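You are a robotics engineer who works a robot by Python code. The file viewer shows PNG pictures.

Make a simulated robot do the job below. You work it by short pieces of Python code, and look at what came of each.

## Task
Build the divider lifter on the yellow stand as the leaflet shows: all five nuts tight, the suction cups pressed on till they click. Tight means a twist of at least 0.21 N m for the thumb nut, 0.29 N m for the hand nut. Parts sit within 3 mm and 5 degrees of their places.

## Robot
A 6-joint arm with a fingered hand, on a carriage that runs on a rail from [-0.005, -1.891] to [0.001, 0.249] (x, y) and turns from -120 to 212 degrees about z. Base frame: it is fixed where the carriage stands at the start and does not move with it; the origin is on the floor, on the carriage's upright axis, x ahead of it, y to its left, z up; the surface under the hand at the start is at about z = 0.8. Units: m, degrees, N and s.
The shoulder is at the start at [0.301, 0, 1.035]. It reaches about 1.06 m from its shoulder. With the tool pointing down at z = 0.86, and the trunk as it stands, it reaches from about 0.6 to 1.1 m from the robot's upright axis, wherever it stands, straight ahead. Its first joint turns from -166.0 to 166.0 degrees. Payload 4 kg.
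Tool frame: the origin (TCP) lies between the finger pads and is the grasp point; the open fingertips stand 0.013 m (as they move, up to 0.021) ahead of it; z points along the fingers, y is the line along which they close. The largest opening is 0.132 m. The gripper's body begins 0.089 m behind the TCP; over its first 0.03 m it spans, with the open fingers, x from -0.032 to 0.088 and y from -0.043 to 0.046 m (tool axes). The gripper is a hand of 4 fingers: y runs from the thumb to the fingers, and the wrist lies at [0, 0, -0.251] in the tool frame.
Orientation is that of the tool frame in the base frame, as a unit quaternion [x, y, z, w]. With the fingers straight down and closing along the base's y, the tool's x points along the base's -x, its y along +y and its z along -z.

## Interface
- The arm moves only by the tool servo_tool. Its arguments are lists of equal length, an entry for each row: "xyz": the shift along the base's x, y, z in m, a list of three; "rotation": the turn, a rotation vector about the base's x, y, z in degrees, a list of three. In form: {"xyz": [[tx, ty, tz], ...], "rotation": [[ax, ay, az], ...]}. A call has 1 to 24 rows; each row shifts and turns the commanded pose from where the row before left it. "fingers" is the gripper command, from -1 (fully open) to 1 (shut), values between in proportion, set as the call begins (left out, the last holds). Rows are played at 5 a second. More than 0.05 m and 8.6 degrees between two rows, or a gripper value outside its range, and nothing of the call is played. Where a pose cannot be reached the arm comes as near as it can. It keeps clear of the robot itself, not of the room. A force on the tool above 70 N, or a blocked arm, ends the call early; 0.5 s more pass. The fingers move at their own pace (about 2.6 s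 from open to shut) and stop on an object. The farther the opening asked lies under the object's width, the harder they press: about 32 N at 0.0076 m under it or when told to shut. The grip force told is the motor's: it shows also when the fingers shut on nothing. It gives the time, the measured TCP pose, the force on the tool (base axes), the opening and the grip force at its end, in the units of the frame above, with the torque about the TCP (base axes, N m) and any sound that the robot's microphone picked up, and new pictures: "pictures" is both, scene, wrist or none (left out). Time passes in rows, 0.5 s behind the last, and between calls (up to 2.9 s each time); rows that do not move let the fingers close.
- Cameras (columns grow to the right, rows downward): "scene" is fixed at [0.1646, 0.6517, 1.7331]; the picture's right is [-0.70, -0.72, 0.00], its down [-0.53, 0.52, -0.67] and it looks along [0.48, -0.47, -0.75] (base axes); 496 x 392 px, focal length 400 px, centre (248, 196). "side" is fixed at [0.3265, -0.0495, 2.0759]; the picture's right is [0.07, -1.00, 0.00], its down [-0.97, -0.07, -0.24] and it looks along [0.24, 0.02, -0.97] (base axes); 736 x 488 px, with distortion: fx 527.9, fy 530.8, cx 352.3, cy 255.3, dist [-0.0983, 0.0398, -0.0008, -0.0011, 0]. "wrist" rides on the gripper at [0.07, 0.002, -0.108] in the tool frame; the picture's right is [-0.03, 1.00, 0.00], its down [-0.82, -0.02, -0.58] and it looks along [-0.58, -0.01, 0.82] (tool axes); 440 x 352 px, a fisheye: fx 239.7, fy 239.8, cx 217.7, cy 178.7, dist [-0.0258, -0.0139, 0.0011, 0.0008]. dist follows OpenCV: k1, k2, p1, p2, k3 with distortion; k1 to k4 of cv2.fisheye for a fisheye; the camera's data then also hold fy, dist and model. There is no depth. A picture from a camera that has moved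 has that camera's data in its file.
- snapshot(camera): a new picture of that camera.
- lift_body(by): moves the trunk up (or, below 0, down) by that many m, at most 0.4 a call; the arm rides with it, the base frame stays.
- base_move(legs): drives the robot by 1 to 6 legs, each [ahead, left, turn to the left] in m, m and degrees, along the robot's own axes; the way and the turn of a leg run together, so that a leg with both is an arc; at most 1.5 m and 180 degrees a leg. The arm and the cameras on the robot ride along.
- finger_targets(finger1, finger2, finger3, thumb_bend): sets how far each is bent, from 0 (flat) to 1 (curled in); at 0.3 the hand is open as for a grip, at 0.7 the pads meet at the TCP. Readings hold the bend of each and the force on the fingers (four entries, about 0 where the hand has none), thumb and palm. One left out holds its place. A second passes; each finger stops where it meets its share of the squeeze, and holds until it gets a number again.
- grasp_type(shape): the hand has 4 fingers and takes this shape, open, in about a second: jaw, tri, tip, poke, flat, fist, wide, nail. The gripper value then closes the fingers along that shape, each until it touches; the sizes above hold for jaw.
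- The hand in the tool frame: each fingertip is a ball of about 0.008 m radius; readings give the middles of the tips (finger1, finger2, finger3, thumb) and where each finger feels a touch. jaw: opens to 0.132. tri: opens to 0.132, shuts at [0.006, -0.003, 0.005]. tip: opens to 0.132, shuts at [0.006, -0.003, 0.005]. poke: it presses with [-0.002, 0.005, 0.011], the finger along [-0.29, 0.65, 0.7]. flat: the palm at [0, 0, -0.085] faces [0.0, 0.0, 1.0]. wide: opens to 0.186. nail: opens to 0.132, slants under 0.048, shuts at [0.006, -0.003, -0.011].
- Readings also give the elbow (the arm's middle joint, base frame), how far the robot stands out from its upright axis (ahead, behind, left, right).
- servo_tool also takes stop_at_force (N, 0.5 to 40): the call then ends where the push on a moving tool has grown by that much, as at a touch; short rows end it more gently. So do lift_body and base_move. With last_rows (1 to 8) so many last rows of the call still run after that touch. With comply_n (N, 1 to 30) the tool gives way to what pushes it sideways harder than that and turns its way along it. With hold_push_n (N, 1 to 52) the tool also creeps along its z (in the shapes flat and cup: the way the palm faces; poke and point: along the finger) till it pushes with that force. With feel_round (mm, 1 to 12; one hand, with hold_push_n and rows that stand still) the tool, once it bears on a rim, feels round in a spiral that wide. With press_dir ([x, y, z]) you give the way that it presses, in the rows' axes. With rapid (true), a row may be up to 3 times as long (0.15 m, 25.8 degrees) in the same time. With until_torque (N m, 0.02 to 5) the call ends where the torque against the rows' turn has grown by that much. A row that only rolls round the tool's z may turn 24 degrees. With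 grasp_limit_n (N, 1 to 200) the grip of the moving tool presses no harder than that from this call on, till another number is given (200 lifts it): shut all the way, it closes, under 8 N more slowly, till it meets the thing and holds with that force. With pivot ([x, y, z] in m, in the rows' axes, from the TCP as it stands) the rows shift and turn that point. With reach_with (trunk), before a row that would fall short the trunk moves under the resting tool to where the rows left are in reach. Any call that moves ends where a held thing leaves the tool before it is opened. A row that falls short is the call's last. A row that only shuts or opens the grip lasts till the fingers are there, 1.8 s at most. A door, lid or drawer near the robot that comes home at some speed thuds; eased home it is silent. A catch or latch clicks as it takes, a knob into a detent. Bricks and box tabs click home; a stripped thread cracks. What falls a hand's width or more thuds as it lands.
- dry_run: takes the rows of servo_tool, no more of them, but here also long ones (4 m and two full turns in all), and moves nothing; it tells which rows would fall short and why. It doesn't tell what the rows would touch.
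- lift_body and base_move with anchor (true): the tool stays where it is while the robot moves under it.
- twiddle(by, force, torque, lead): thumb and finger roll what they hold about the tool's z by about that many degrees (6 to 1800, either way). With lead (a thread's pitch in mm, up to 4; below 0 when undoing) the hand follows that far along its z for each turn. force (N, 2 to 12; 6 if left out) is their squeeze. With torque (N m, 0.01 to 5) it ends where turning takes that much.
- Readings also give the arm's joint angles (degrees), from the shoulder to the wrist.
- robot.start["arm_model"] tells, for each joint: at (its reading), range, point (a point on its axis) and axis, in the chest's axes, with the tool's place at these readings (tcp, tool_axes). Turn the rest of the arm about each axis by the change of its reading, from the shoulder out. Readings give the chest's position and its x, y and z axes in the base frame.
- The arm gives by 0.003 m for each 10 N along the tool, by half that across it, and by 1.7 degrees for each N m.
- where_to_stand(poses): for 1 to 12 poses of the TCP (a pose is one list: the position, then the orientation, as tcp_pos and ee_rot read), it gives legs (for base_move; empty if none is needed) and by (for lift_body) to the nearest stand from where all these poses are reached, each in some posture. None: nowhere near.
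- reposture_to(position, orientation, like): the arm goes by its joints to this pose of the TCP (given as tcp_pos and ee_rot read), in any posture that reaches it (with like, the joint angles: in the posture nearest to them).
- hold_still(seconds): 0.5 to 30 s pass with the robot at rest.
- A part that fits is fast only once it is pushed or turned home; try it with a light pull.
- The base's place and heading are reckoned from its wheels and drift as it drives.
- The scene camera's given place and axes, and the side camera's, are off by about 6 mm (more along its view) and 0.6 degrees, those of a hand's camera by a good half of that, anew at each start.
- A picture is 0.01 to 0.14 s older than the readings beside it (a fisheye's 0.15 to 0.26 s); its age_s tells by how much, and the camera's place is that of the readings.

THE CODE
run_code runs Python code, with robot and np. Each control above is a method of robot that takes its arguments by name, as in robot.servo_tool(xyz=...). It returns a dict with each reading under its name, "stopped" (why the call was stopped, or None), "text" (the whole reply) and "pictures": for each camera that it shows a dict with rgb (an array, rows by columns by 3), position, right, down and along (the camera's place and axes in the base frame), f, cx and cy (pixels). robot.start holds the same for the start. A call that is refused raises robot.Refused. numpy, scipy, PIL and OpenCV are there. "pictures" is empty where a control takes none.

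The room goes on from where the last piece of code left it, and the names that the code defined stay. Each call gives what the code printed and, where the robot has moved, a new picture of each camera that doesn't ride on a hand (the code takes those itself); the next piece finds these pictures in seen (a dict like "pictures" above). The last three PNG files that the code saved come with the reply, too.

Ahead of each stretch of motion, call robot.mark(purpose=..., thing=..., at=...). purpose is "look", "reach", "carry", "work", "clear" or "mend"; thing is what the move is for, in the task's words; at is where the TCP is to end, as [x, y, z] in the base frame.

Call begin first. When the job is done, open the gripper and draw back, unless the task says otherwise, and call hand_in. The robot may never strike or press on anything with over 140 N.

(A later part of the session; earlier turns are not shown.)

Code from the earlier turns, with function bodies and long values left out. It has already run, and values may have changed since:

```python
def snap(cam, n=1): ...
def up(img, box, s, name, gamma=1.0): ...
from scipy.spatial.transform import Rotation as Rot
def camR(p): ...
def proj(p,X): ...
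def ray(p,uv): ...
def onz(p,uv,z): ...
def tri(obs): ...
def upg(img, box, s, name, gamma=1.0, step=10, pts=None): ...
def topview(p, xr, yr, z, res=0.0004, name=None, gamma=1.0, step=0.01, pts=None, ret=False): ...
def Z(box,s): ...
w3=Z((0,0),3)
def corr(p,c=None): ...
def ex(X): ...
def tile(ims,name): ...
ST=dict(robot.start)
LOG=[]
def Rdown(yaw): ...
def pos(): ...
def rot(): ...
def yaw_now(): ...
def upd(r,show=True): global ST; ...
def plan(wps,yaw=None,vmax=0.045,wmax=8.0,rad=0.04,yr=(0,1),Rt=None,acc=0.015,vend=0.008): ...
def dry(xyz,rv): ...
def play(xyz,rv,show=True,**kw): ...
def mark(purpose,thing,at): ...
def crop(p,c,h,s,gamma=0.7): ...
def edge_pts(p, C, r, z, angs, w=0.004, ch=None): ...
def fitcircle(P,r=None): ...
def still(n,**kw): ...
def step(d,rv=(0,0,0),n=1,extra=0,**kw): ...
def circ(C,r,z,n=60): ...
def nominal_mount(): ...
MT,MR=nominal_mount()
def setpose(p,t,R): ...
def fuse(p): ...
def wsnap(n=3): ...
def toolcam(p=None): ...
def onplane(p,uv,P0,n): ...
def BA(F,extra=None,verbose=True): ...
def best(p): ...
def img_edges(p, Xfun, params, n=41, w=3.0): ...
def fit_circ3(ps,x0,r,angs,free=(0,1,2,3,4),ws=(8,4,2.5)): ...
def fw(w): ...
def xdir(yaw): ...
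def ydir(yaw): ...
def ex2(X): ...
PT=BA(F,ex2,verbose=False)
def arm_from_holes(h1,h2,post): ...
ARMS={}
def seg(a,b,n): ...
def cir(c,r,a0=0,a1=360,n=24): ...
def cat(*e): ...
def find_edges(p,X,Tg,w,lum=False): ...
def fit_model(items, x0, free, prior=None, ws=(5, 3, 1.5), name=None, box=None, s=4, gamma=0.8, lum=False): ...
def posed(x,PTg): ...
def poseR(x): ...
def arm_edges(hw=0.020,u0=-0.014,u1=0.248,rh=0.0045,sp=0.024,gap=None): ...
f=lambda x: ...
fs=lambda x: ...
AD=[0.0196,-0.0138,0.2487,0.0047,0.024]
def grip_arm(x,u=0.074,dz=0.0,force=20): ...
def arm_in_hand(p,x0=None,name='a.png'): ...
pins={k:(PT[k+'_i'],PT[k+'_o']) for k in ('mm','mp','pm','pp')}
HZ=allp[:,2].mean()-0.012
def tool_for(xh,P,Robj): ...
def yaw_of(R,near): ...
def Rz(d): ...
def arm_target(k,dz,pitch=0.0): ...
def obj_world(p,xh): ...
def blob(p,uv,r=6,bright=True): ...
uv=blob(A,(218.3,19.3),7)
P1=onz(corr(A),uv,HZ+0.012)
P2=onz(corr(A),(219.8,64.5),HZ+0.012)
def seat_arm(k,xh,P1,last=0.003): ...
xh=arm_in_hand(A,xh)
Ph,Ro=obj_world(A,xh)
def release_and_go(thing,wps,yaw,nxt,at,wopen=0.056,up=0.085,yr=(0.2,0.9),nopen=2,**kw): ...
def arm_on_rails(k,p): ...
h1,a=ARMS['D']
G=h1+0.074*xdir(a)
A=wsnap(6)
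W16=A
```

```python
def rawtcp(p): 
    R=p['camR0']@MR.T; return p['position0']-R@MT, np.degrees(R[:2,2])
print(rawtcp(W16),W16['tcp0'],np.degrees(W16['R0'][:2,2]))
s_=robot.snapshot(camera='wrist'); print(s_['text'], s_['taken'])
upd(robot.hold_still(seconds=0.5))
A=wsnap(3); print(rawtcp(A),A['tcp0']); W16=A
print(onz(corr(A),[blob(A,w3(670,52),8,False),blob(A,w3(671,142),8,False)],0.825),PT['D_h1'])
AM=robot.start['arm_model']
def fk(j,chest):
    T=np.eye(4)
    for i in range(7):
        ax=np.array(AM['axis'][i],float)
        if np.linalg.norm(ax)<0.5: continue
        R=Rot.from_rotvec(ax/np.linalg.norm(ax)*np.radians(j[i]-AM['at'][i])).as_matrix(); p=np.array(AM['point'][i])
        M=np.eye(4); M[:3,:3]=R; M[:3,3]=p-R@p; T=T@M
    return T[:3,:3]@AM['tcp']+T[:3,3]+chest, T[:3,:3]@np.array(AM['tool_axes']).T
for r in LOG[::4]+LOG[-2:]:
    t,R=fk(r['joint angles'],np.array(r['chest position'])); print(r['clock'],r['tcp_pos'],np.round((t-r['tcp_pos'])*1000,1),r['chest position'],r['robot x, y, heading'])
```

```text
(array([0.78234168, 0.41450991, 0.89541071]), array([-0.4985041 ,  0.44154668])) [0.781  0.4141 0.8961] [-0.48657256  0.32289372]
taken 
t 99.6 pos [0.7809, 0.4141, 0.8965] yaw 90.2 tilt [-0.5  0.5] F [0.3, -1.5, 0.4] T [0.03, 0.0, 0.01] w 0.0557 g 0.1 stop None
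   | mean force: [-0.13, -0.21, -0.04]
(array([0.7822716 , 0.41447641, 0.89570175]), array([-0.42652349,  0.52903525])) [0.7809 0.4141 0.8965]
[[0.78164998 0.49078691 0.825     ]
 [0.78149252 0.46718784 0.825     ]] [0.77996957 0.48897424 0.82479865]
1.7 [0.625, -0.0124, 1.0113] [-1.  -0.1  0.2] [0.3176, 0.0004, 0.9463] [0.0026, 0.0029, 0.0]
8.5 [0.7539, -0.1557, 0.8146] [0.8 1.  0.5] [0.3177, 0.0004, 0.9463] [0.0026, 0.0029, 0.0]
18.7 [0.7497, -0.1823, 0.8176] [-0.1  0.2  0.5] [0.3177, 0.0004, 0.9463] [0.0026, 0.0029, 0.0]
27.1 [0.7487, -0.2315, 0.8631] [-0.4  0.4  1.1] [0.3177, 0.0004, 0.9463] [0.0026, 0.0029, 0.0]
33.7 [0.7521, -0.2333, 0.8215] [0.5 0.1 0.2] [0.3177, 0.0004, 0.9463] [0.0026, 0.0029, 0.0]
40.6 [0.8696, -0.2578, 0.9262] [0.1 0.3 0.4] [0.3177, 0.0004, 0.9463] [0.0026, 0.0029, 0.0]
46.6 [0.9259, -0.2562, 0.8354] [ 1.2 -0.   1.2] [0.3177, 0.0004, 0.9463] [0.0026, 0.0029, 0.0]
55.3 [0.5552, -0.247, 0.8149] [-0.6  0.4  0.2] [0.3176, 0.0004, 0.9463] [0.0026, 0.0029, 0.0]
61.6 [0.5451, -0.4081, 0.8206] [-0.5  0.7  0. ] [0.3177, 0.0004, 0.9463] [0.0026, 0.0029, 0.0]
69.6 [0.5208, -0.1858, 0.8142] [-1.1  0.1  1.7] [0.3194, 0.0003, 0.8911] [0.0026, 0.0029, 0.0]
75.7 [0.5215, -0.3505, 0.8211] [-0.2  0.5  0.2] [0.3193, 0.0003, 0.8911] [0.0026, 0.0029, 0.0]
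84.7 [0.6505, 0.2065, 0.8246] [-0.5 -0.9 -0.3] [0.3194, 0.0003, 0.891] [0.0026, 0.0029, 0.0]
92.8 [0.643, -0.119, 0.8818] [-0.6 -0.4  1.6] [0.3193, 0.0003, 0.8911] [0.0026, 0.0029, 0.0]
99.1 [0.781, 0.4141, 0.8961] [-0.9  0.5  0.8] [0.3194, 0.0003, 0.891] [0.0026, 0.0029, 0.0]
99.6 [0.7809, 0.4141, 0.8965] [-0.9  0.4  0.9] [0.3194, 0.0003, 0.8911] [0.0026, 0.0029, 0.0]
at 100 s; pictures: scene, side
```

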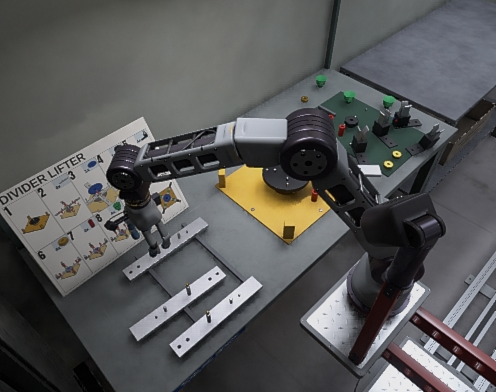

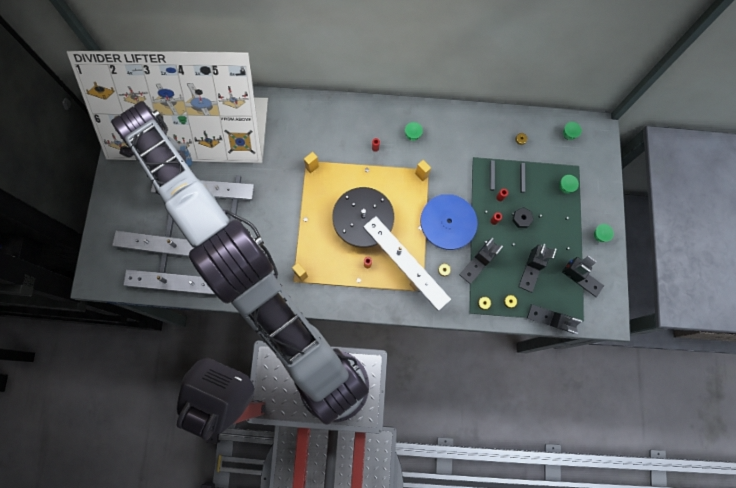

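```python
def arm_on_rails(k,p):
    h1,a=ARMS[k]; pc=corr(p); uv=proj(pc,[h1,h1+0.024*xdir(a)])
    H=onz(pc,[blob(p,uv[0],9,False),blob(p,uv[1],9,False)],0.825); h1=H.mean(0)-0.012*xdir(a)
    f=lambda x: posed(x,arm_edges(*AD))
    x,sd,e,n=fit_model([(pc,f)],[*h1,np.radians(a),0,0],[0,1,2,3,4],ws=(3,2,1.5),name='a.png',s=2,lum=True,prior=lambda z:[(z[2]-0.8250)/0.0007])
    print(np.round(x[:3],4),np.round(np.degrees(x[3:6]),2),np.round(sd*1000,2),round(e,2),n); return x
def arm_in_hand(p,x0=None,name='a.png'):
    x0=[0.074,0,-0.001,np.pi,-0.01,np.pi] if x0 is None else list(x0)
    tc=toolcam(p); uv=proj(tc,[x0[:3],np.array(x0[:3])-[0.024,0,0]])
    if x0[0]==0.074:
        H=onz(tc,[blob(p,uv[0],15,False),blob(p,uv[1],15,False)],x0[2]); x0[0],x0[1]=H[:,0].mean()+0.012,H[:,1].mean()
    f=lambda x: posed(x,cat(arm_edges(*AD,gap=(0.035,0.125))))
    x,sd,e,n=fit_model([(tc,f)],x0,[0,1,2,3,4],ws=(5,3,2,1.5),name=name,box=(100,0,340,330),s=3,lum=True)
    print('hole1 in tool',np.round(x[:3],4),'yaw %.2f pitch %.2f'%(np.degrees(x[3])-180,np.degrees(x[4])),np.round(sd[:5]*1000,2),round(e,2),n)
    return x
XD=arm_on_rails('D',W16)
print('rail',onz(corr(W16),[w3(800,192),w3(800,229),w3(500,195),w3(500,235)],0.813))
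assert abs(XD[2]-0.825)<0.002 and abs(np.degrees(XD[4]))<1
grip_arm(XD,u=0.075,dz=-0.0003)
A=wsnap(2); xh=arm_in_hand(A)
```

```text
[0.7815 0.491  0.8241] [-90.3  -0.1   0. ] [0.03 0.04 0.26 0.34 1.25 0.  ] 0.1 188
rail [[0.81616798 0.45759048 0.813     ]
 [0.81653825 0.44735722 0.813     ]
 [0.73840099 0.4583104  0.813     ]
 [0.73752738 0.44719111 0.813     ]]
t 101.0 pos [0.7793, 0.4153, 0.8249] yaw 90.0 tilt [ 0.1 -0.2] F [0.0, -0.1, 0.0] T [0.01, -0.01, 0.0] w 0.0557 g 0.0 stop None
   | joints allow a turn about the tool's z of: [130.0, -210.0]
[0.1, 0.0, 0.1, 0.0, 0.0, 0.0]
t 103.4 pos [0.7793, 0.4155, 0.8244] yaw 90.0 tilt [ 0.2 -0.2] F [-0.2, -0.8, -0.8] T [0.02, 0.0, 0.01] w 0.0339 g 19.6 stop None
   | mean force: [0.2, 0.21, 0.2]
   | touch: [[0.0184, 0.0209, 0.0058], [-0.0185, 0.0208, 0.0052], [-0.018, -0.0189, 0.0035], [0.0187, -0.0196, 0.0049]]
   | joints allow a turn about the tool's z of: [130.0, -210.0]
[[0.0188, 0.0263, 0.0042], [-0.0182, 0.0257, 0.0048], [-0.0184, -0.0244, 0.0043], [0.0185, -0.0226, 0.0047]] [19.0, 18.1, 16.8, 0.0, 19.6, 0.0]
hole1 in tool [ 0.0745  0.0014 -0.0006] yaw 0.19 pitch -0.11 [0.03 0.02 0.11 0.28 0.68] 0.18 155
at 103 s; pictures: scene, side, a.png
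```

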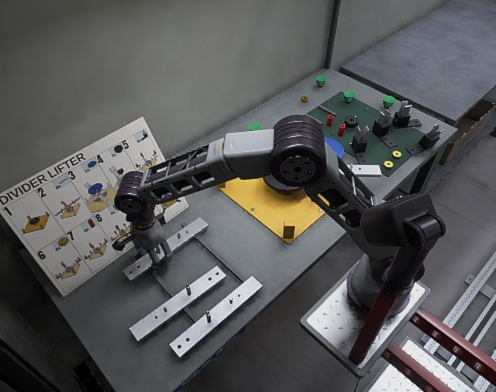

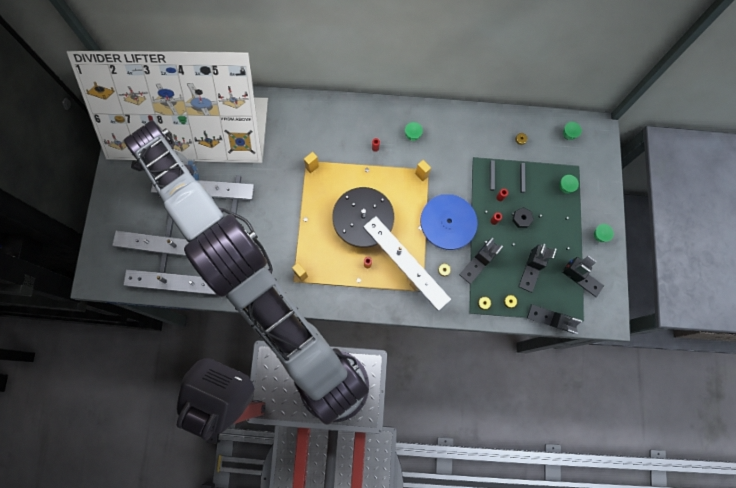

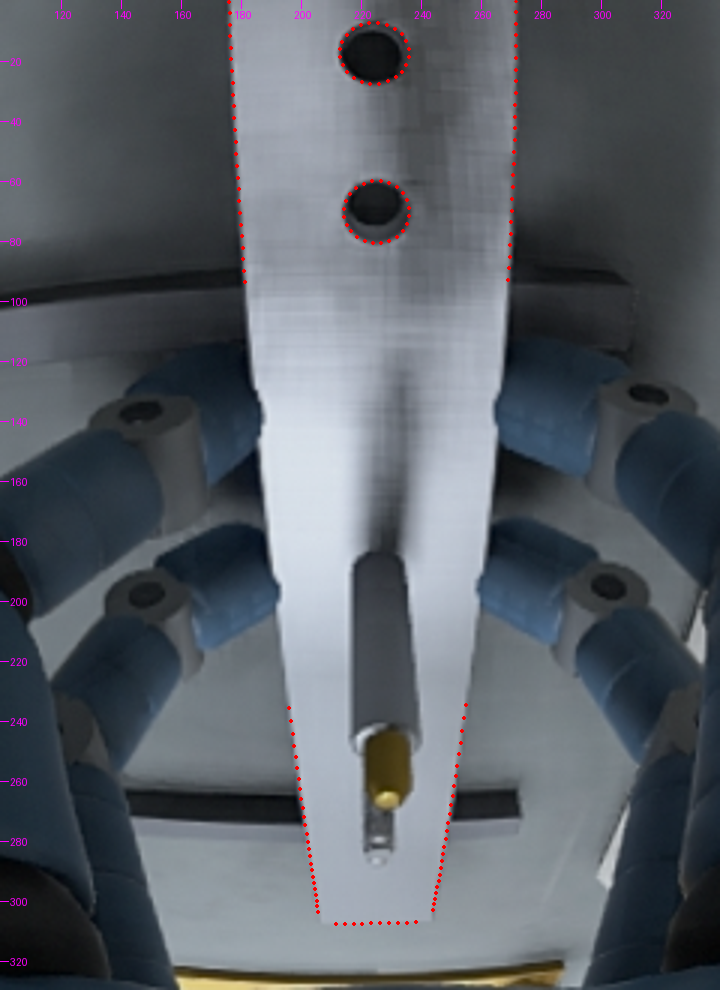

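```python
def carry_arm(k,xh,near,mid,yr=(0.3,0.85),zc=0.955,vmax=0.04):
    xp=xh.copy(); xp[4]-=np.radians(1.8); xp[2]-=0.0024
    t,R=tool_for(xp,*arm_target(k,0.012+0.008)); mark('carry','arm',t-[0,0,0.02]); p0=pos()
    xyz,rv=plan([[p0[0],p0[1],zc]]+mid+[[t[0],t[1],zc],t],yaw=yaw_of(R,near),Rt=R,yr=yr,vmax=vmax,vend=0.003,acc=0.012)
    tx=dry(xyz,rv)['text'].split('\n')[0]; print(tx)
    if 'every row' not in tx: return None,xh
    play(xyz,rv); print(ST['finger forces'])
    A=wsnap(4); xh=arm_in_hand(A,xp)
    uv0=proj(corr(A),pins[k][0])[0]; uv=blob(A,uv0,6); P1=onz(corr(A),uv,HZ+0.012)
    upg(A['rgb'],(185,0,265,100),8,'b.png',0.7,pts=[uv0,uv])
    Ph,Ro=obj_world(A,xh); print('pin',uv0,uv,P1,'hole',Ph,'arm yaw',np.degrees(np.arctan2(Ro[1,0],Ro[0,0])),'pitch',np.degrees(np.arcsin(-Ro[2,0])))
    return P1,xh
P1,xh=carry_arm('pm',xh,135,[])
```

```text
every row is in reach
t 108.1 pos [0.7969, -0.121, 0.9024] yaw 134.9 tilt [ 1.3 -1. ] F [-1.6, 0.1, -2.8] T [0.11, 0.11, 0.01] w 0.0334 g 19.8 stop None
   | touch: [[0.0184, 0.0211, 0.0041], [-0.0177, 0.0218, 0.0048], [-0.018, -0.0195, 0.005], [0.0181, -0.0191, 0.0049]]
   | joints allow a turn about the tool's z of: [230.0, -110.0]
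[18.7, 17.1, 16.7, 0.0, 19.3, 0.1]
hole1 in tool [ 0.0744  0.0017 -0.0025] yaw 0.38 pitch -1.66 [0.03 0.02 0.1  0.32 0.65] 0.19 152
pin [221.73813787  18.86548276] [221.26389806  18.8454217 ] [ 0.74486232 -0.06814499  0.88101796] hole [ 0.74557467 -0.06707061  0.90157401] arm yaw -45.440507204071594 pitch -0.013839167711754615
at 108 s; pictures: scene, side, a.png, b.png
```

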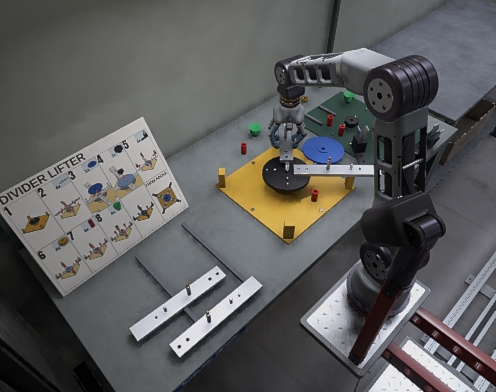

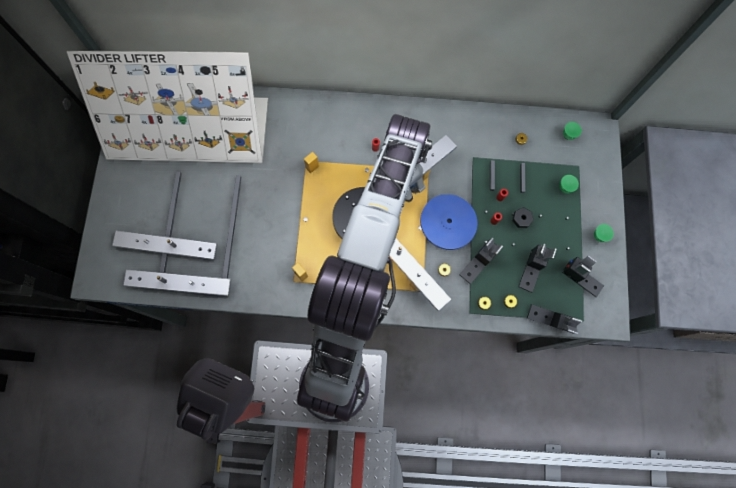

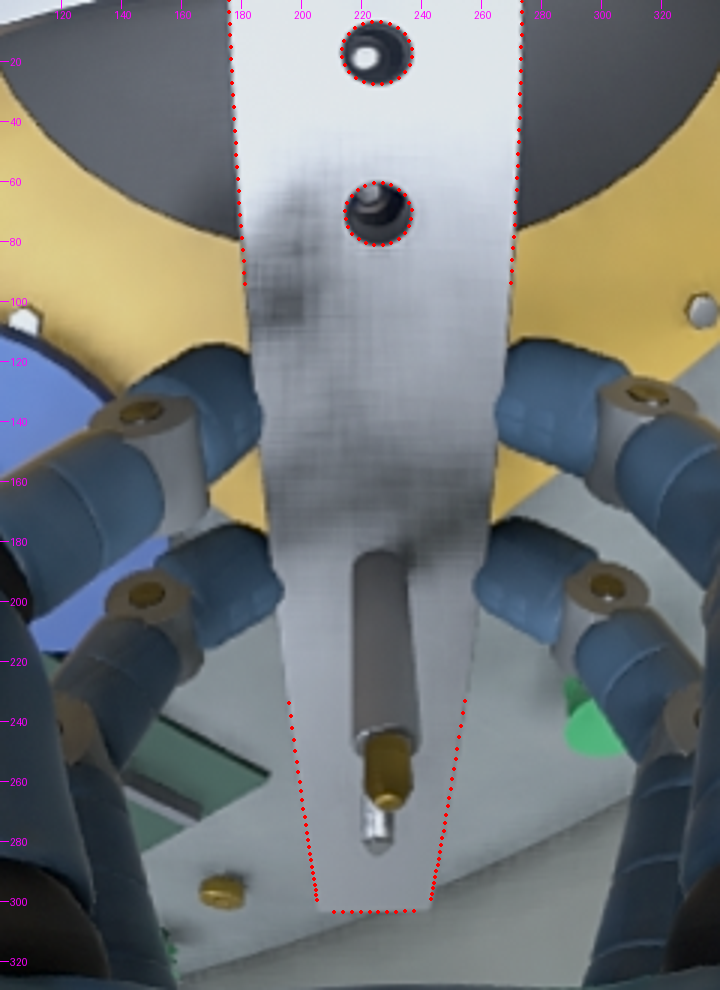

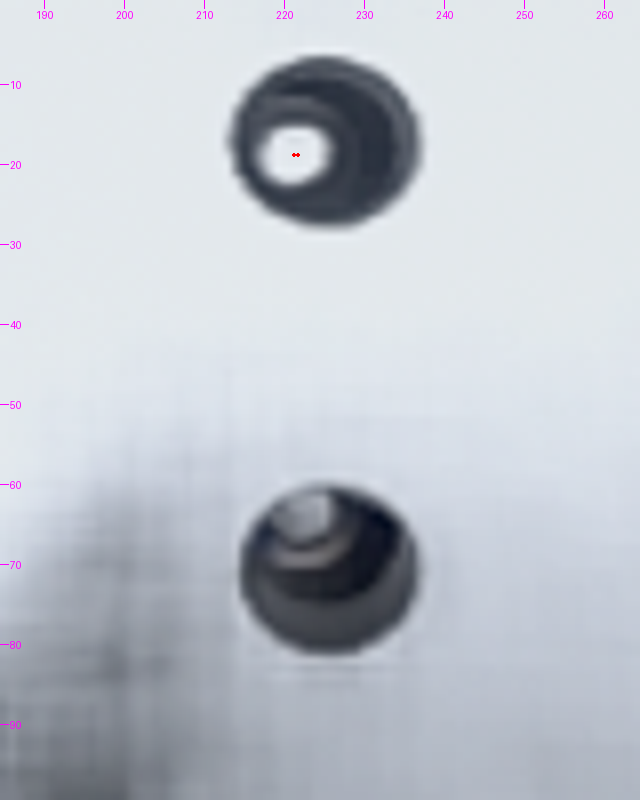

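```python
def finish_arm(k,xh,P1):
    r=seat_arm(k,xh,P1,last=0.0035)
    if r['stopped']: 
        A=wsnap(2); arm_in_hand(A,xh); return False
    mark('work','arm',pos()-[0,0,0.003])
    step((0,0,-0.002),n=2,extra=3,hold_push_n=8)
    A=wsnap(3); xh=arm_in_hand(A,xh); upg(A['rgb'],(185,0,265,100),6,'b.png',0.7)
    Ph,Ro=obj_world(A,xh); print('hole',Ph,'arm yaw',np.degrees(np.arctan2(Ro[1,0],Ro[0,0])),'pitch',np.degrees(np.arcsin(-Ro[2,0])))
    return True
finish_arm('pm',xh,P1)
```

```text
t 110.0 pos [0.7964, -0.1216, 0.8829] yaw 135.4 tilt [ 1.4 -1.3] F [0.5, 1.3, -3.6] T [0.12, 0.17, 0.0] w 0.0333 g 19.9 stop None
   | touch: [[0.0183, 0.0212, 0.0053], [-0.0177, 0.0206, 0.0045], [-0.0171, -0.0196, 0.0048], [0.0183, -0.0178, 0.0058]]
   | joints allow a turn about the tool's z of: [230.0, -110.0]
t 111.2 pos [0.7968, -0.1226, 0.8811] yaw 135.3 tilt [ 1.6 -1.3] F [-1.8, 1.0, 5.5] T [0.16, 0.14, 0.01] w 0.0335 g 20.4 stop None
   | mean force: [-1.87, 1.04, 6.21]
   | touch: [[0.0176, 0.0207, 0.0051], [-0.018, 0.021, 0.0042], [-0.0175, -0.0197, 0.0042], [0.0194, -0.0184, 0.0047]]
   | joints allow a turn about the tool's z of: [230.0, -110.0]
hole1 in tool [ 0.0744  0.0019 -0.0033] yaw 0.47 pitch -1.83 [0.03 0.02 0.1  0.32 0.69] 0.18 153
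hole [ 0.74578363 -0.06871549  0.8824605 ] arm yaw -45.125147655346595 pitch -0.1493853872358365
at 111 s; pictures: scene, side, a.png, b.png
```

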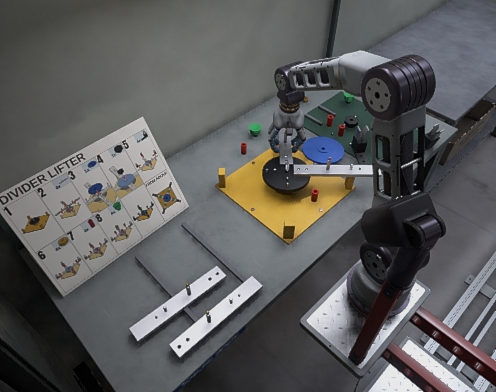

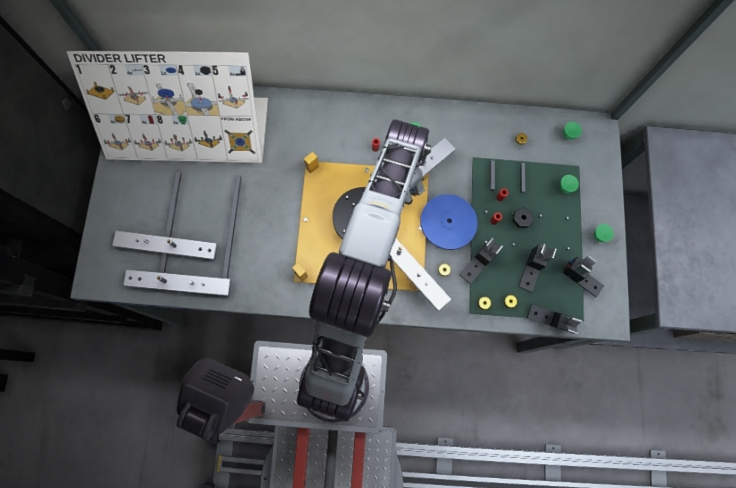

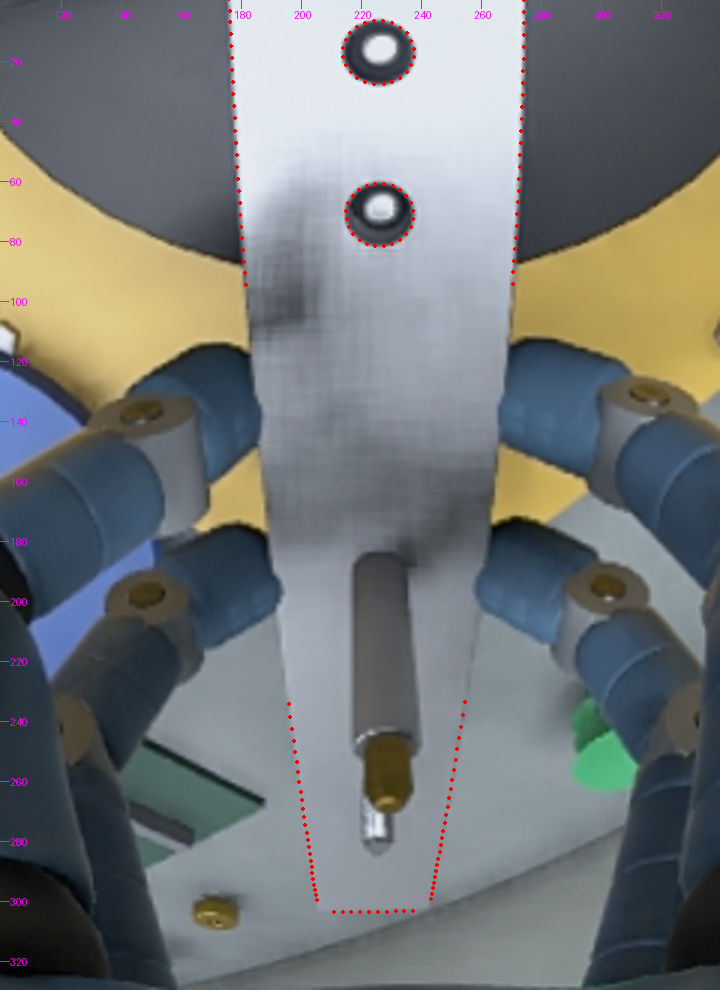

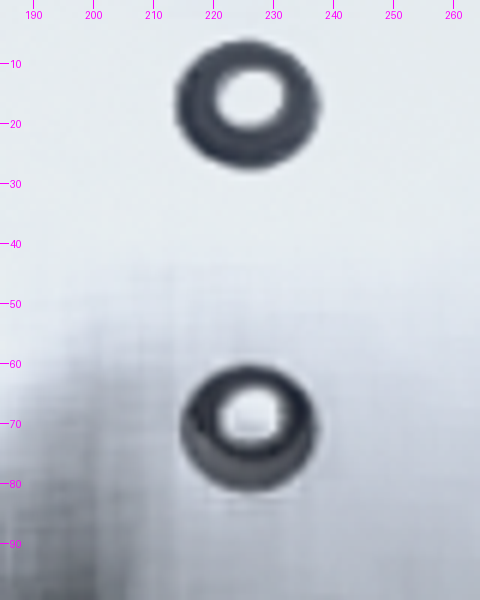

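```python
h1,a=ARMS['B']; G=h1+0.074*xdir(a); G[2]=0.8235
release_and_go('arm',[(G[0]+0.01,G[1]-0.03,0.965),(G[0],G[1],0.90)],a+180,'arm',G,yr=(0.13,0.92))
A=wsnap(4); XB=arm_on_rails('B',A)
```

```text
t 113.7 pos [0.7968, -0.1225, 0.8815] yaw 135.4 tilt [ 1.3 -1.3] F [0.6, 0.6, 0.2] T [0.01, 0.0, 0.01] w 0.056 g 0.2 stop None
   | mean force: [-0.02, -0.07, -0.08]
   | joints allow a turn about the tool's z of: [230.0, -110.0]
[0.1, 0.1, 0.0, 0.1, 0.0, 0.0]
every row is in reach
t 118.6 pos [0.6229, 0.4035, 0.8986] yaw 266.5 tilt [ 0.2 -0.3] F [-0.1, 0.6, 0.0] T [0.0, 0.02, 0.02] w 0.0559 g 0.1 stop None
   | joints allow a turn about the tool's z of: [290.0, -40.0]
[0.6196 0.3326 0.8214] [86.8 -0.   0. ] [0.03 0.04 0.27 0.39 1.42 0.  ] 0.1 179
at 119 s; pictures: scene, side, a.png
```

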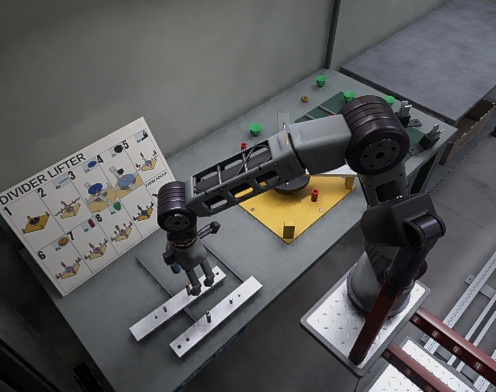

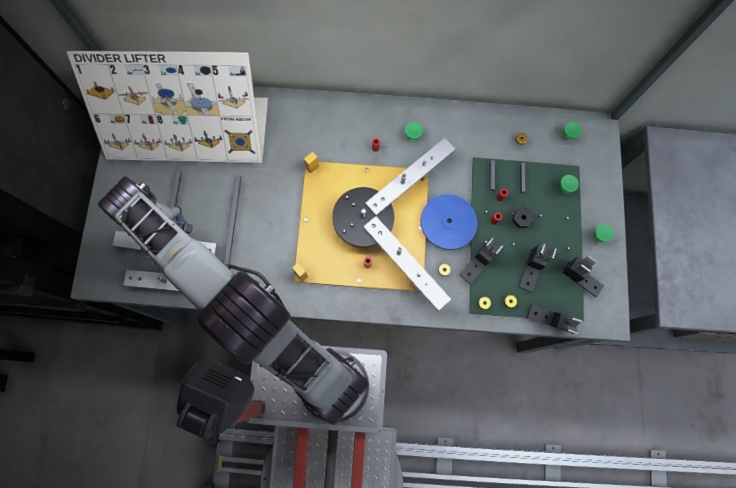

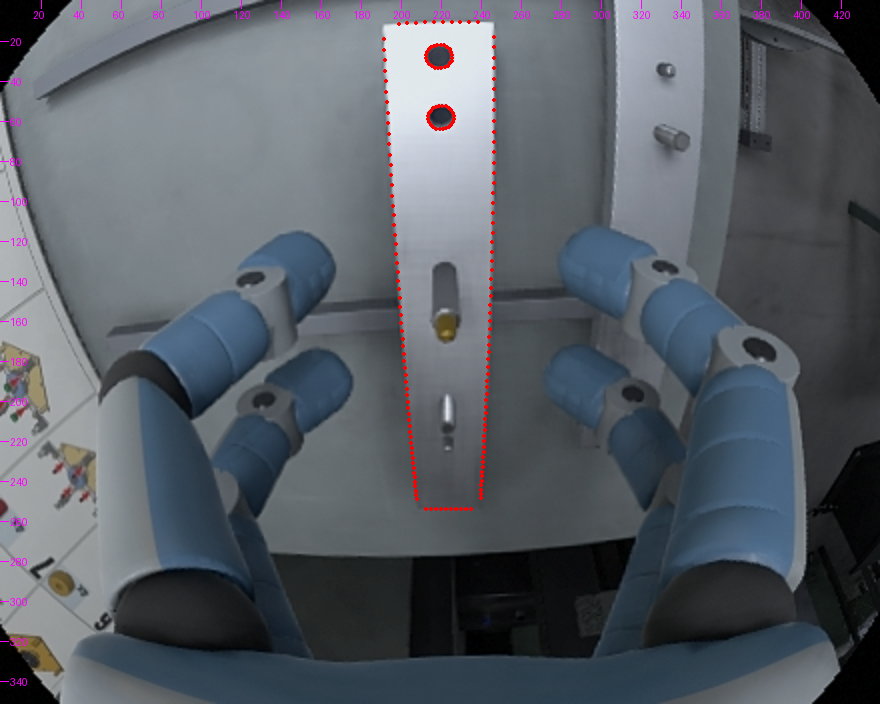

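```python
XB[2]=0.8246; XB[4]=0.0
grip_arm(XB,u=0.074,dz=-0.0008)
A=wsnap(2); xh=arm_in_hand(A,name='c.png')
if min(ST['finger forces'][i] for i in (0,1,2,4))>12 and -0.004<xh[2]<0.002:
    P1,xh=carry_arm('pp',xh,225,[],yr=(0.35,0.85))
```

```text
t 119.8 pos [0.6239, 0.4046, 0.8227] yaw 267.1 tilt [-0.2  0.2] F [0.1, 0.0, 0.5] T [0.01, 0.01, -0.01] w 0.0559 g 0.0 stop None
   | joints allow a turn about the tool's z of: [290.0, -40.0]
[0.0, 0.0, 0.1, 0.1, 0.0, 0.1]
t 121.6 pos [0.624, 0.4046, 0.8228] yaw 266.9 tilt [-0.2  0.2] F [0.9, 0.0, 0.5] T [0.0, 0.03, 0.0] w 0.0354 g 20.7 stop None
   | mean force: [0.45, 0.24, -0.08]
   | touch: [[0.0179, 0.0208, 0.0055], [-0.0179, 0.0202, 0.0057], [-0.0175, -0.0207, 0.0042], [0.019, -0.0195, 0.0055]]
   | joints allow a turn about the tool's z of: [290.0, -40.0]
[[0.0183, 0.0249, 0.0048], [-0.0183, 0.0251, 0.0051], [-0.0168, -0.0239, 0.0052], [0.0188, -0.0233, 0.005]] [17.6, 17.4, 17.0, 0.0, 18.2, 0.0]
hole1 in tool [ 0.075   0.0016 -0.0025] yaw 0.87 pitch -0.54 [0.03 0.02 0.1  0.33 0.7 ] 0.19 149
every row is in reach
t 125.7 pos [0.7998, 0.0354, 0.899] yaw 226.1 tilt [1.6 1.4] F [-0.5, -0.4, -3.5] T [-0.09, 0.16, -0.02] w 0.0354 g 20.4 stop None
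   | touch: [[0.0179, 0.0207, 0.0052], [-0.0182, 0.0196, 0.0048], [-0.0178, -0.0199, 0.0041], [0.0181, -0.0184, 0.0045]]
   | joints allow a turn about the tool's z of: [300.0, -40.0]
[17.8, 17.4, 16.8, 0.1, 18.4, 0.0]
hole1 in tool [ 0.0747  0.0016 -0.0051] yaw 0.79 pitch -2.69 [0.03 0.02 0.1  0.35 0.65] 0.19 147
pin [227.65380879  14.55749098] [225.47883359  17.96352727] [ 0.74666639 -0.01663295  0.88101796] hole [ 0.74686481 -0.01738056  0.90110713] arm yaw 45.22145960216086 pitch 0.5123626202254963
at 126 s; pictures: scene, side, c.png, a.png, b.png
```

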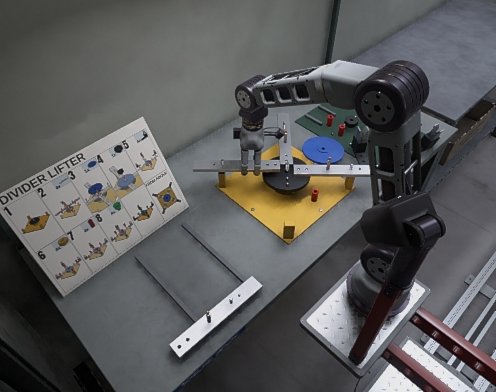

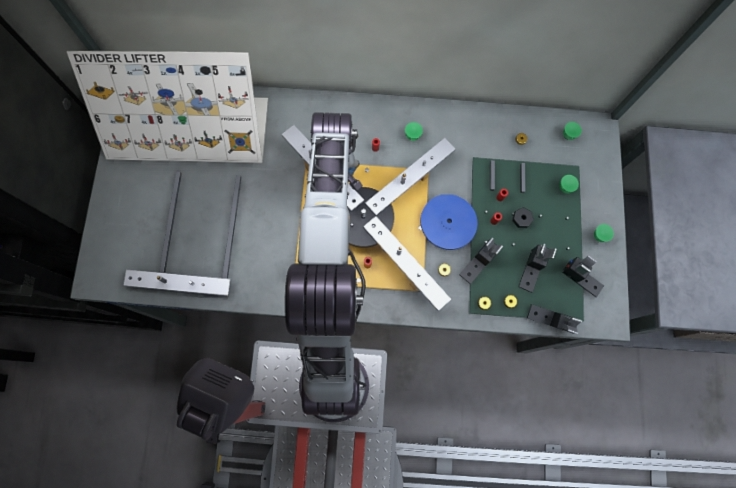

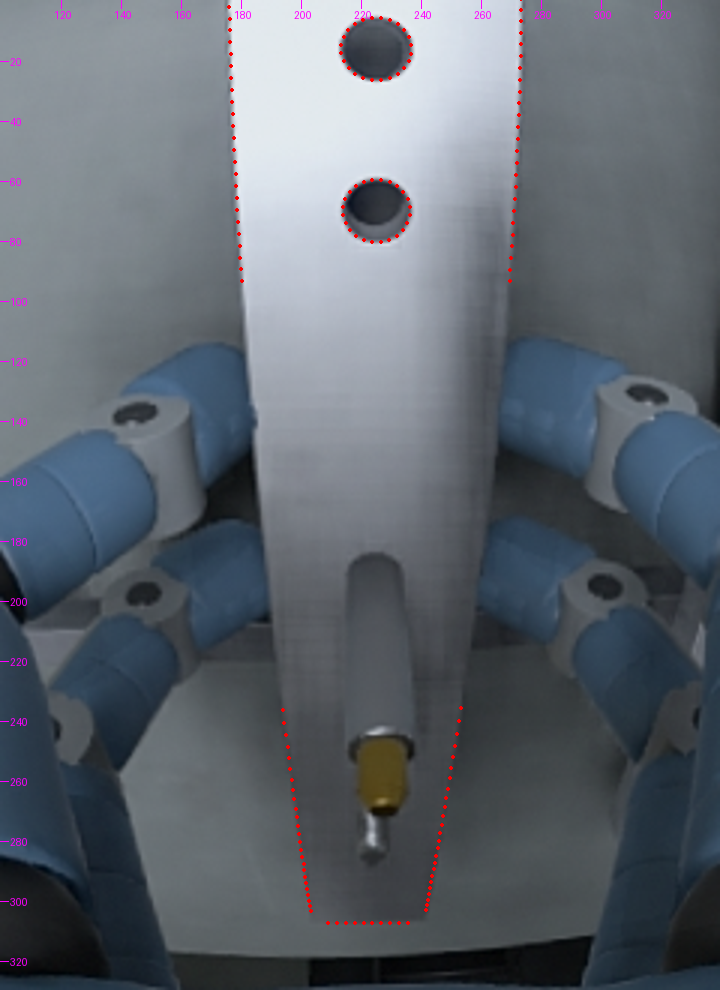

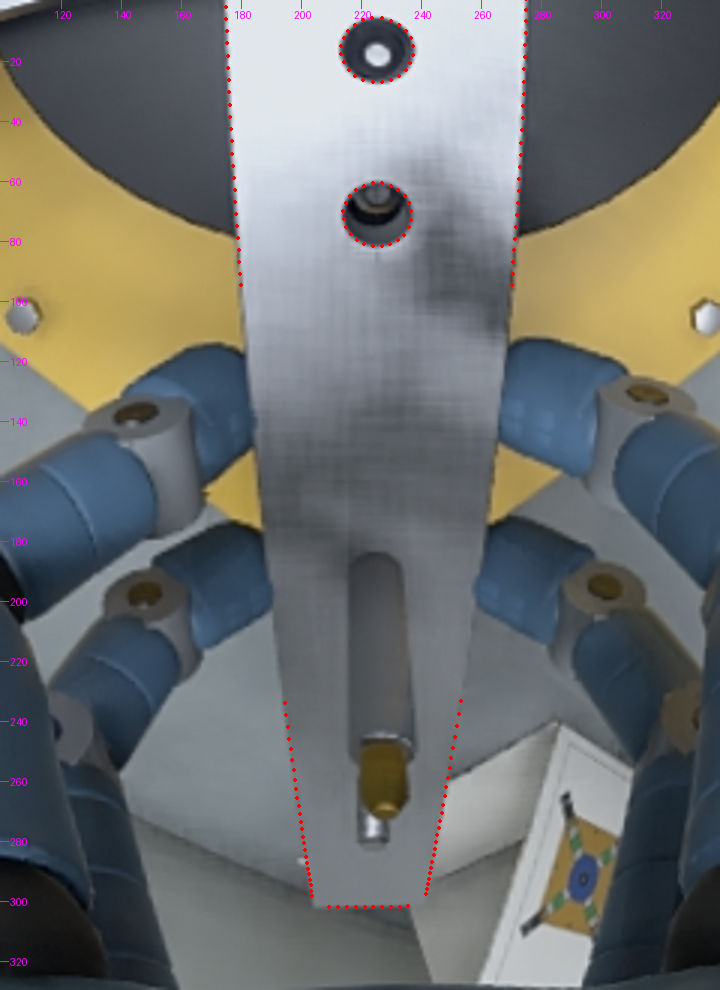

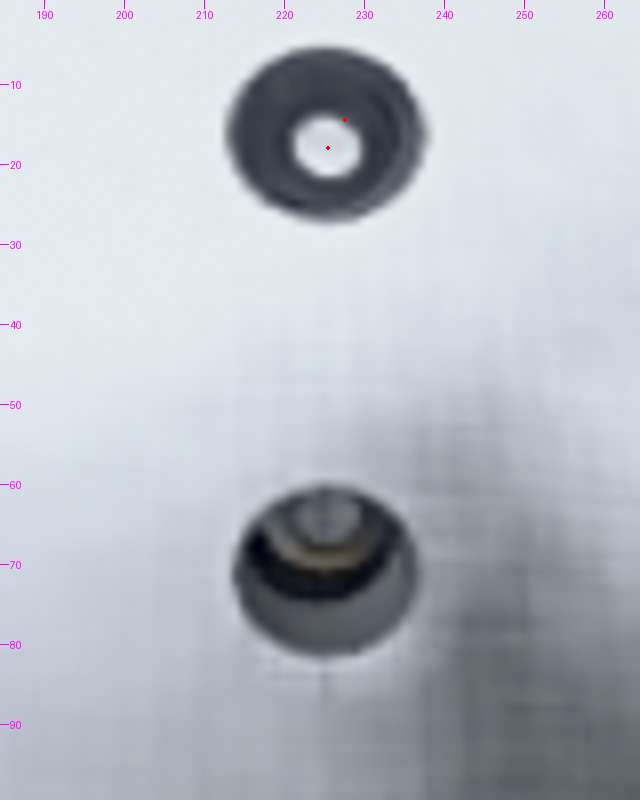

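```python
finish_arm('pp',xh,P1)
```

```text
t 127.6 pos [0.7986, 0.0369, 0.8833] yaw 225.8 tilt [2.3 2.1] F [0.3, -0.8, -3.2] T [-0.1, 0.09, 0.01] w 0.0354 g 20.1 stop None
   | touch: [[0.0184, 0.0209, 0.0056], [-0.0179, 0.02, 0.0048], [-0.0179, -0.0201, 0.0044], [0.0189, -0.019, 0.0036]]
   | joints allow a turn about the tool's z of: [300.0, -40.0]
t 128.8 pos [0.799, 0.0379, 0.8798] yaw 225.8 tilt [2.5 2.3] F [-1.1, -0.1, 5.2] T [-0.1, 0.16, 0.06] w 0.0355 g 20.0 stop None
   | mean force: [-1.47, -0.65, 5.76]
   | touch: [[0.0181, 0.0216, 0.0037], [-0.018, 0.0206, 0.0047], [-0.0176, -0.0199, 0.0048], [0.0194, -0.0193, 0.004]]
   | joints allow a turn about the tool's z of: [300.0, -40.0]
hole1 in tool [ 0.0746  0.0011 -0.0063] yaw 0.47 pitch -3.09 [0.03 0.02 0.1  0.39 0.86] 0.19 144
hole [ 0.74600714 -0.01503844  0.88185355] arm yaw 45.30684632934845 pitch -0.26899937271225427
at 129 s; pictures: scene, side, a.png, b.png
```

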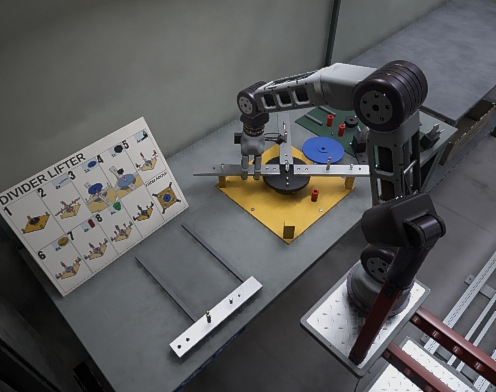

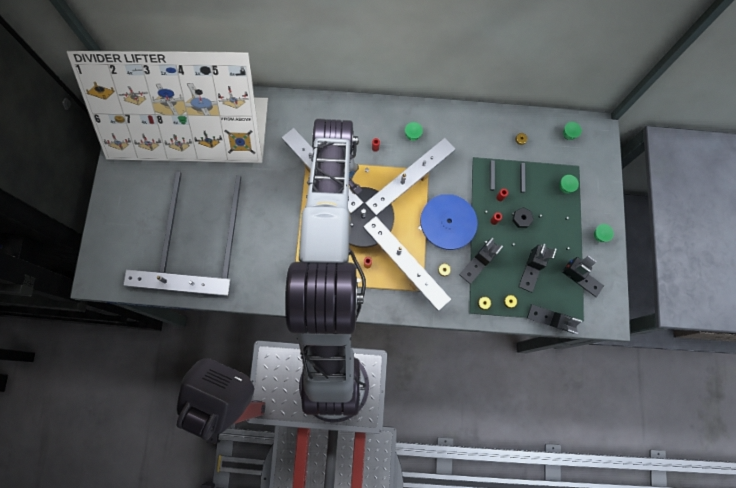

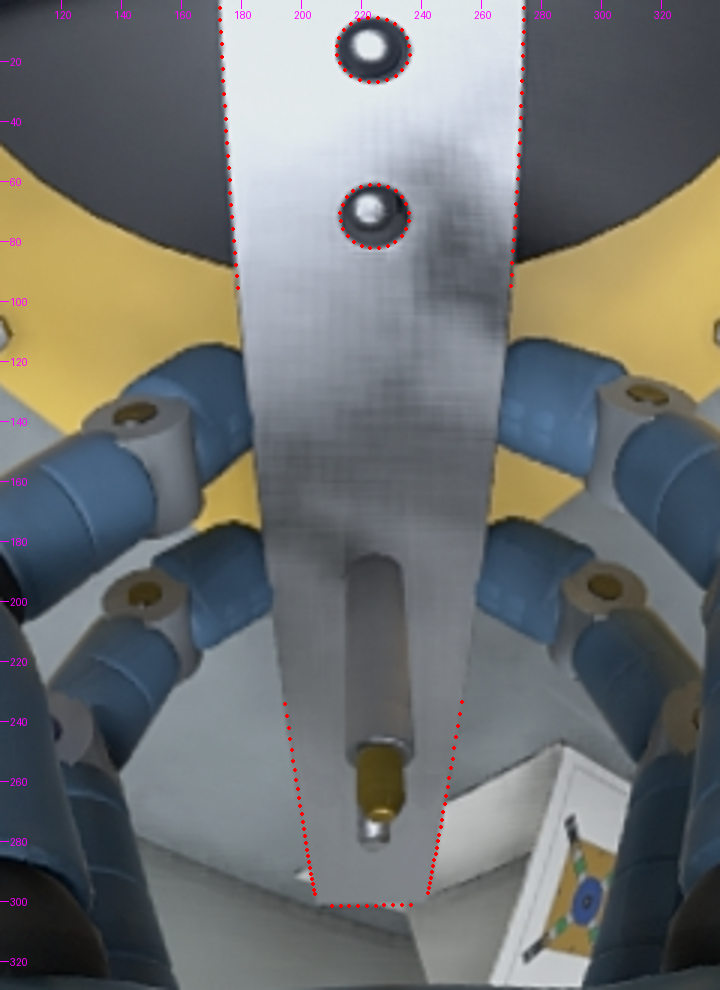

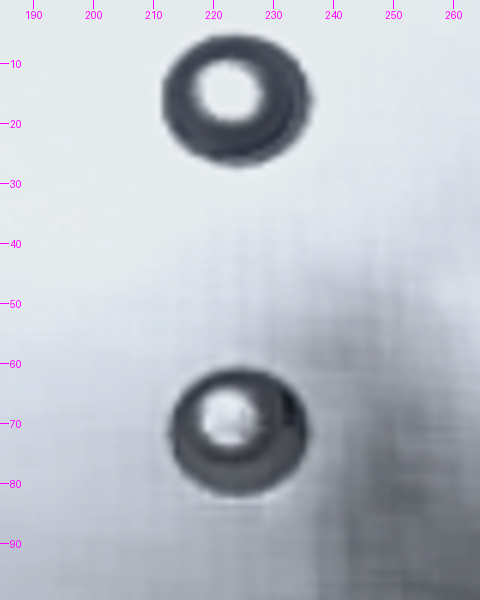

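```python
h1,a=ARMS['C']; G=h1+0.074*xdir(a); G[2]=0.8235
release_and_go('arm',[(G[0]+0.02,G[1]-0.03,0.965),(G[0],G[1],0.90)],a+180,'arm',G,yr=(0.13,0.92))
A=wsnap(4); XC=arm_on_rails('C',A)
print('rail',onz(corr(A),[(260,100),(260,110)],0.813))
```

```text
t 131.2 pos [0.799, 0.0378, 0.8802] yaw 225.8 tilt [2.4 2.3] F [0.5, 0.1, -0.5] T [0.04, -0.05, 0.01] w 0.0567 g 0.0 stop None
   | mean force: [0.07, -0.3, -0.08]
   | joints allow a turn about the tool's z of: [300.0, -40.0]
[0.1, 0.1, 0.1, 0.0, 0.1, 0.0]
would fall short: row 22, 23 (row 22: the arm would meet the robot's body; short by 0.006 m and 0.0 degrees; the last pose is in reach with the trunk moved by -0.05 m; with reach_with the robot looks for a place from which the rows are in reach)
Traceback (most recent call last):
  File "code52", line 4, in <module>
    A=wsnap(4); XC=arm_on_rails('C',A)
                   ~~~~~~~~~~~~^^^^^^^
  File "code46", line 4, in arm_on_rails
    H=onz(pc,[blob(p,uv[0],9,False),blob(p,uv[1],9,False)],0.825); h1=H.mean(0)-0.012*xdir(a)
              ~~~~^^^^^^^^^^^^^^^^^
  File "code42", line 7, in blob
    vals=g[m] if bright else -g[m]; lo,hi=np.percentile(vals,15),np.percentile(vals,95); wgt=np.clip((vals-lo)/(hi-lo)*2-0.5,0,1)
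                                          ~~~~~~~~~~~~~^^^^^^^^^
IndexError: index -1 is out of bounds for axis 0 with size 0
at 131 s; pictures: scene, side
```

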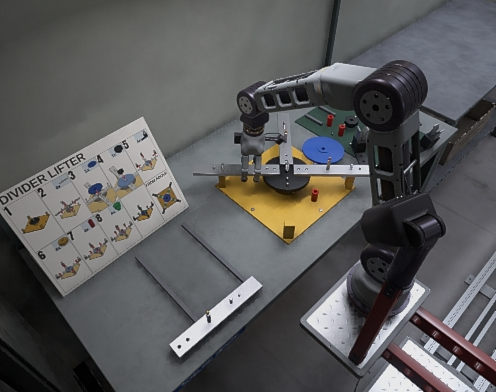

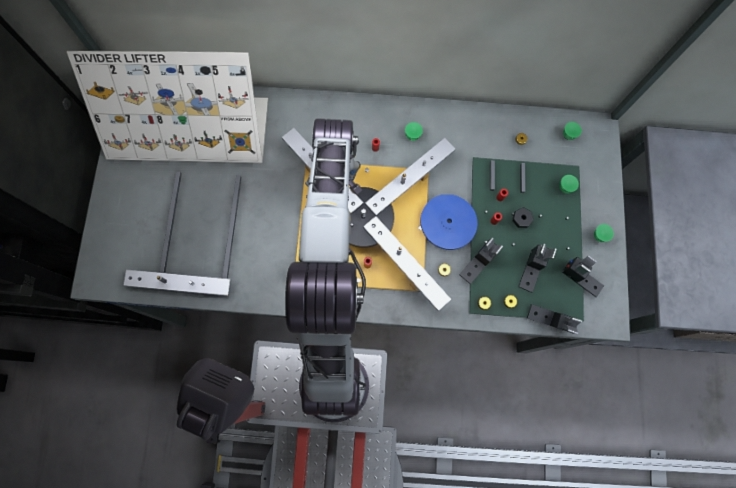

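```python
p0=pos()
for wps in ([(0.62,0.40,0.96),(G[0],G[1],0.90)],[(0.62,0.42,0.96),(0.59,0.44,0.90),(G[0],G[1],0.88)],[(0.62,0.42,0.96),(0.59,0.44,0.90),(G[0],G[1],0.85),G],[(0.62,0.42,0.96),(0.56,0.44,0.90)],[(0.62,0.42,0.96),(0.55,0.44,0.90)]):
    xyz,rv=plan([p0+[0,0,0.085]]+wps,yaw=a+180,yr=(0.13,0.92),rad=0.025); print(wps[-1],len(xyz),dry(xyz,rv)['text'].split('\n')[0])
q=lambda y: Rdown(y).as_quat().tolist()
print(robot.where_to_stand(poses=[[*G,*q(89)],[G[0],G[1],0.90,*q(89)],[0.641,0.035,0.88,*q(-45)]])['text'])
print(ST['trunk travel left (down, up)'])
```

```text
(0.5344403693245626, 0.4434164115694268, 0.9) 23 would fall short: row 23 (row 23: the arm would meet the robot's body; short by 0.012 m and 0.0 degrees; the last pose is in reach with the trunk moved by -0.05 m; with reach_with the robot looks for a place from which the rows are in reach)
(0.5344403693245626, 0.4434164115694268, 0.88) 23 would fall short: row 22, 23 (row 22: the arm would meet the robot's body; short by 0.012 m and 0.0 degrees; the last pose is in reach with the trunk moved by -0.1 m; with reach_with the robot looks for a place from which the rows are in reach)
[0.53444037 0.44341641 0.8235    ] 23 would fall short: row 21, 22 (row 21: the arm would meet the robot's body; short by 0.017 m and 2.0 degrees; the last pose is in reach with the trunk moved by 0.05 m; with reach_with the robot looks for a place from which the rows are in reach)
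(0.56, 0.44, 0.9) 23 every row is in reach
(0.55, 0.44, 0.9) 23 every row is in reach
legs: []
by: 0.1
[-0.205, 0.424]
at 131 s; pictures: scene, side
```

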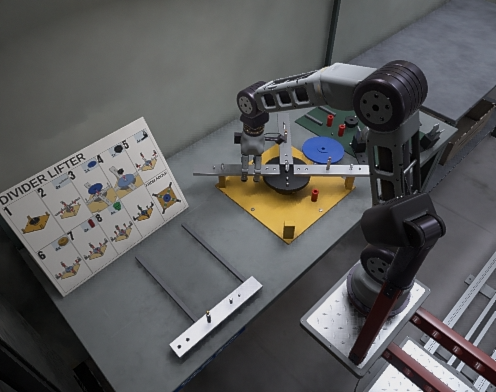

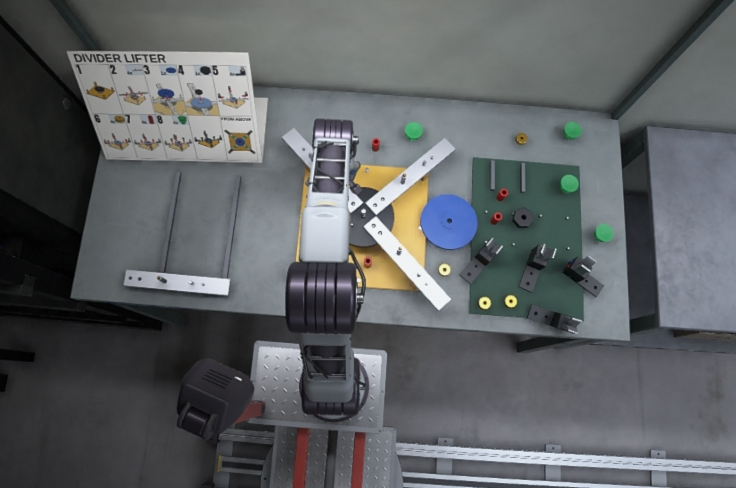

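```python
mark('clear','arm',pos()+[0,0,0.1])
upd(robot.lift_body(by=0.10)); print(ST['chest position'])
mark('reach','arm',G)
xyz,rv=plan([(G[0]+0.03,G[1]-0.02,0.965),(G[0],G[1],0.895)],yaw=a+180,yr=(0.0,0.9),rad=0.04,vend=0.004)
t=dry(xyz,rv)['text'].split('\n')[0]; print(t)
if 'every row' in t:
    play(xyz,rv); A=wsnap(4); XC=arm_on_rails('C',A)
```

```text
t 133.1 pos [0.7983, 0.0364, 0.9754] yaw 225.8 tilt [2.4 2.3] F [-0.9, 0.7, -0.6] T [0.03, -0.03, 0.01] w 0.0564 g 0.1 stop None
[0.3118, -0.001, 0.9898]
every row is in reach
t 137.7 pos [0.5341, 0.4437, 0.8972] yaw 88.9 tilt [0.1 0.1] F [0.0, -0.4, 0.4] T [0.0, 0.0, 0.01] w 0.0564 g 0.0 stop None
   | joints allow a turn about the tool's z of: [100.0, -230.0]
[0.5348 0.5194 0.8239] [-90.84   0.14   0.  ] [0.03 0.04 0.26 0.33 1.25 0.  ] 0.1 188
at 138 s; pictures: scene, side, a.png
```

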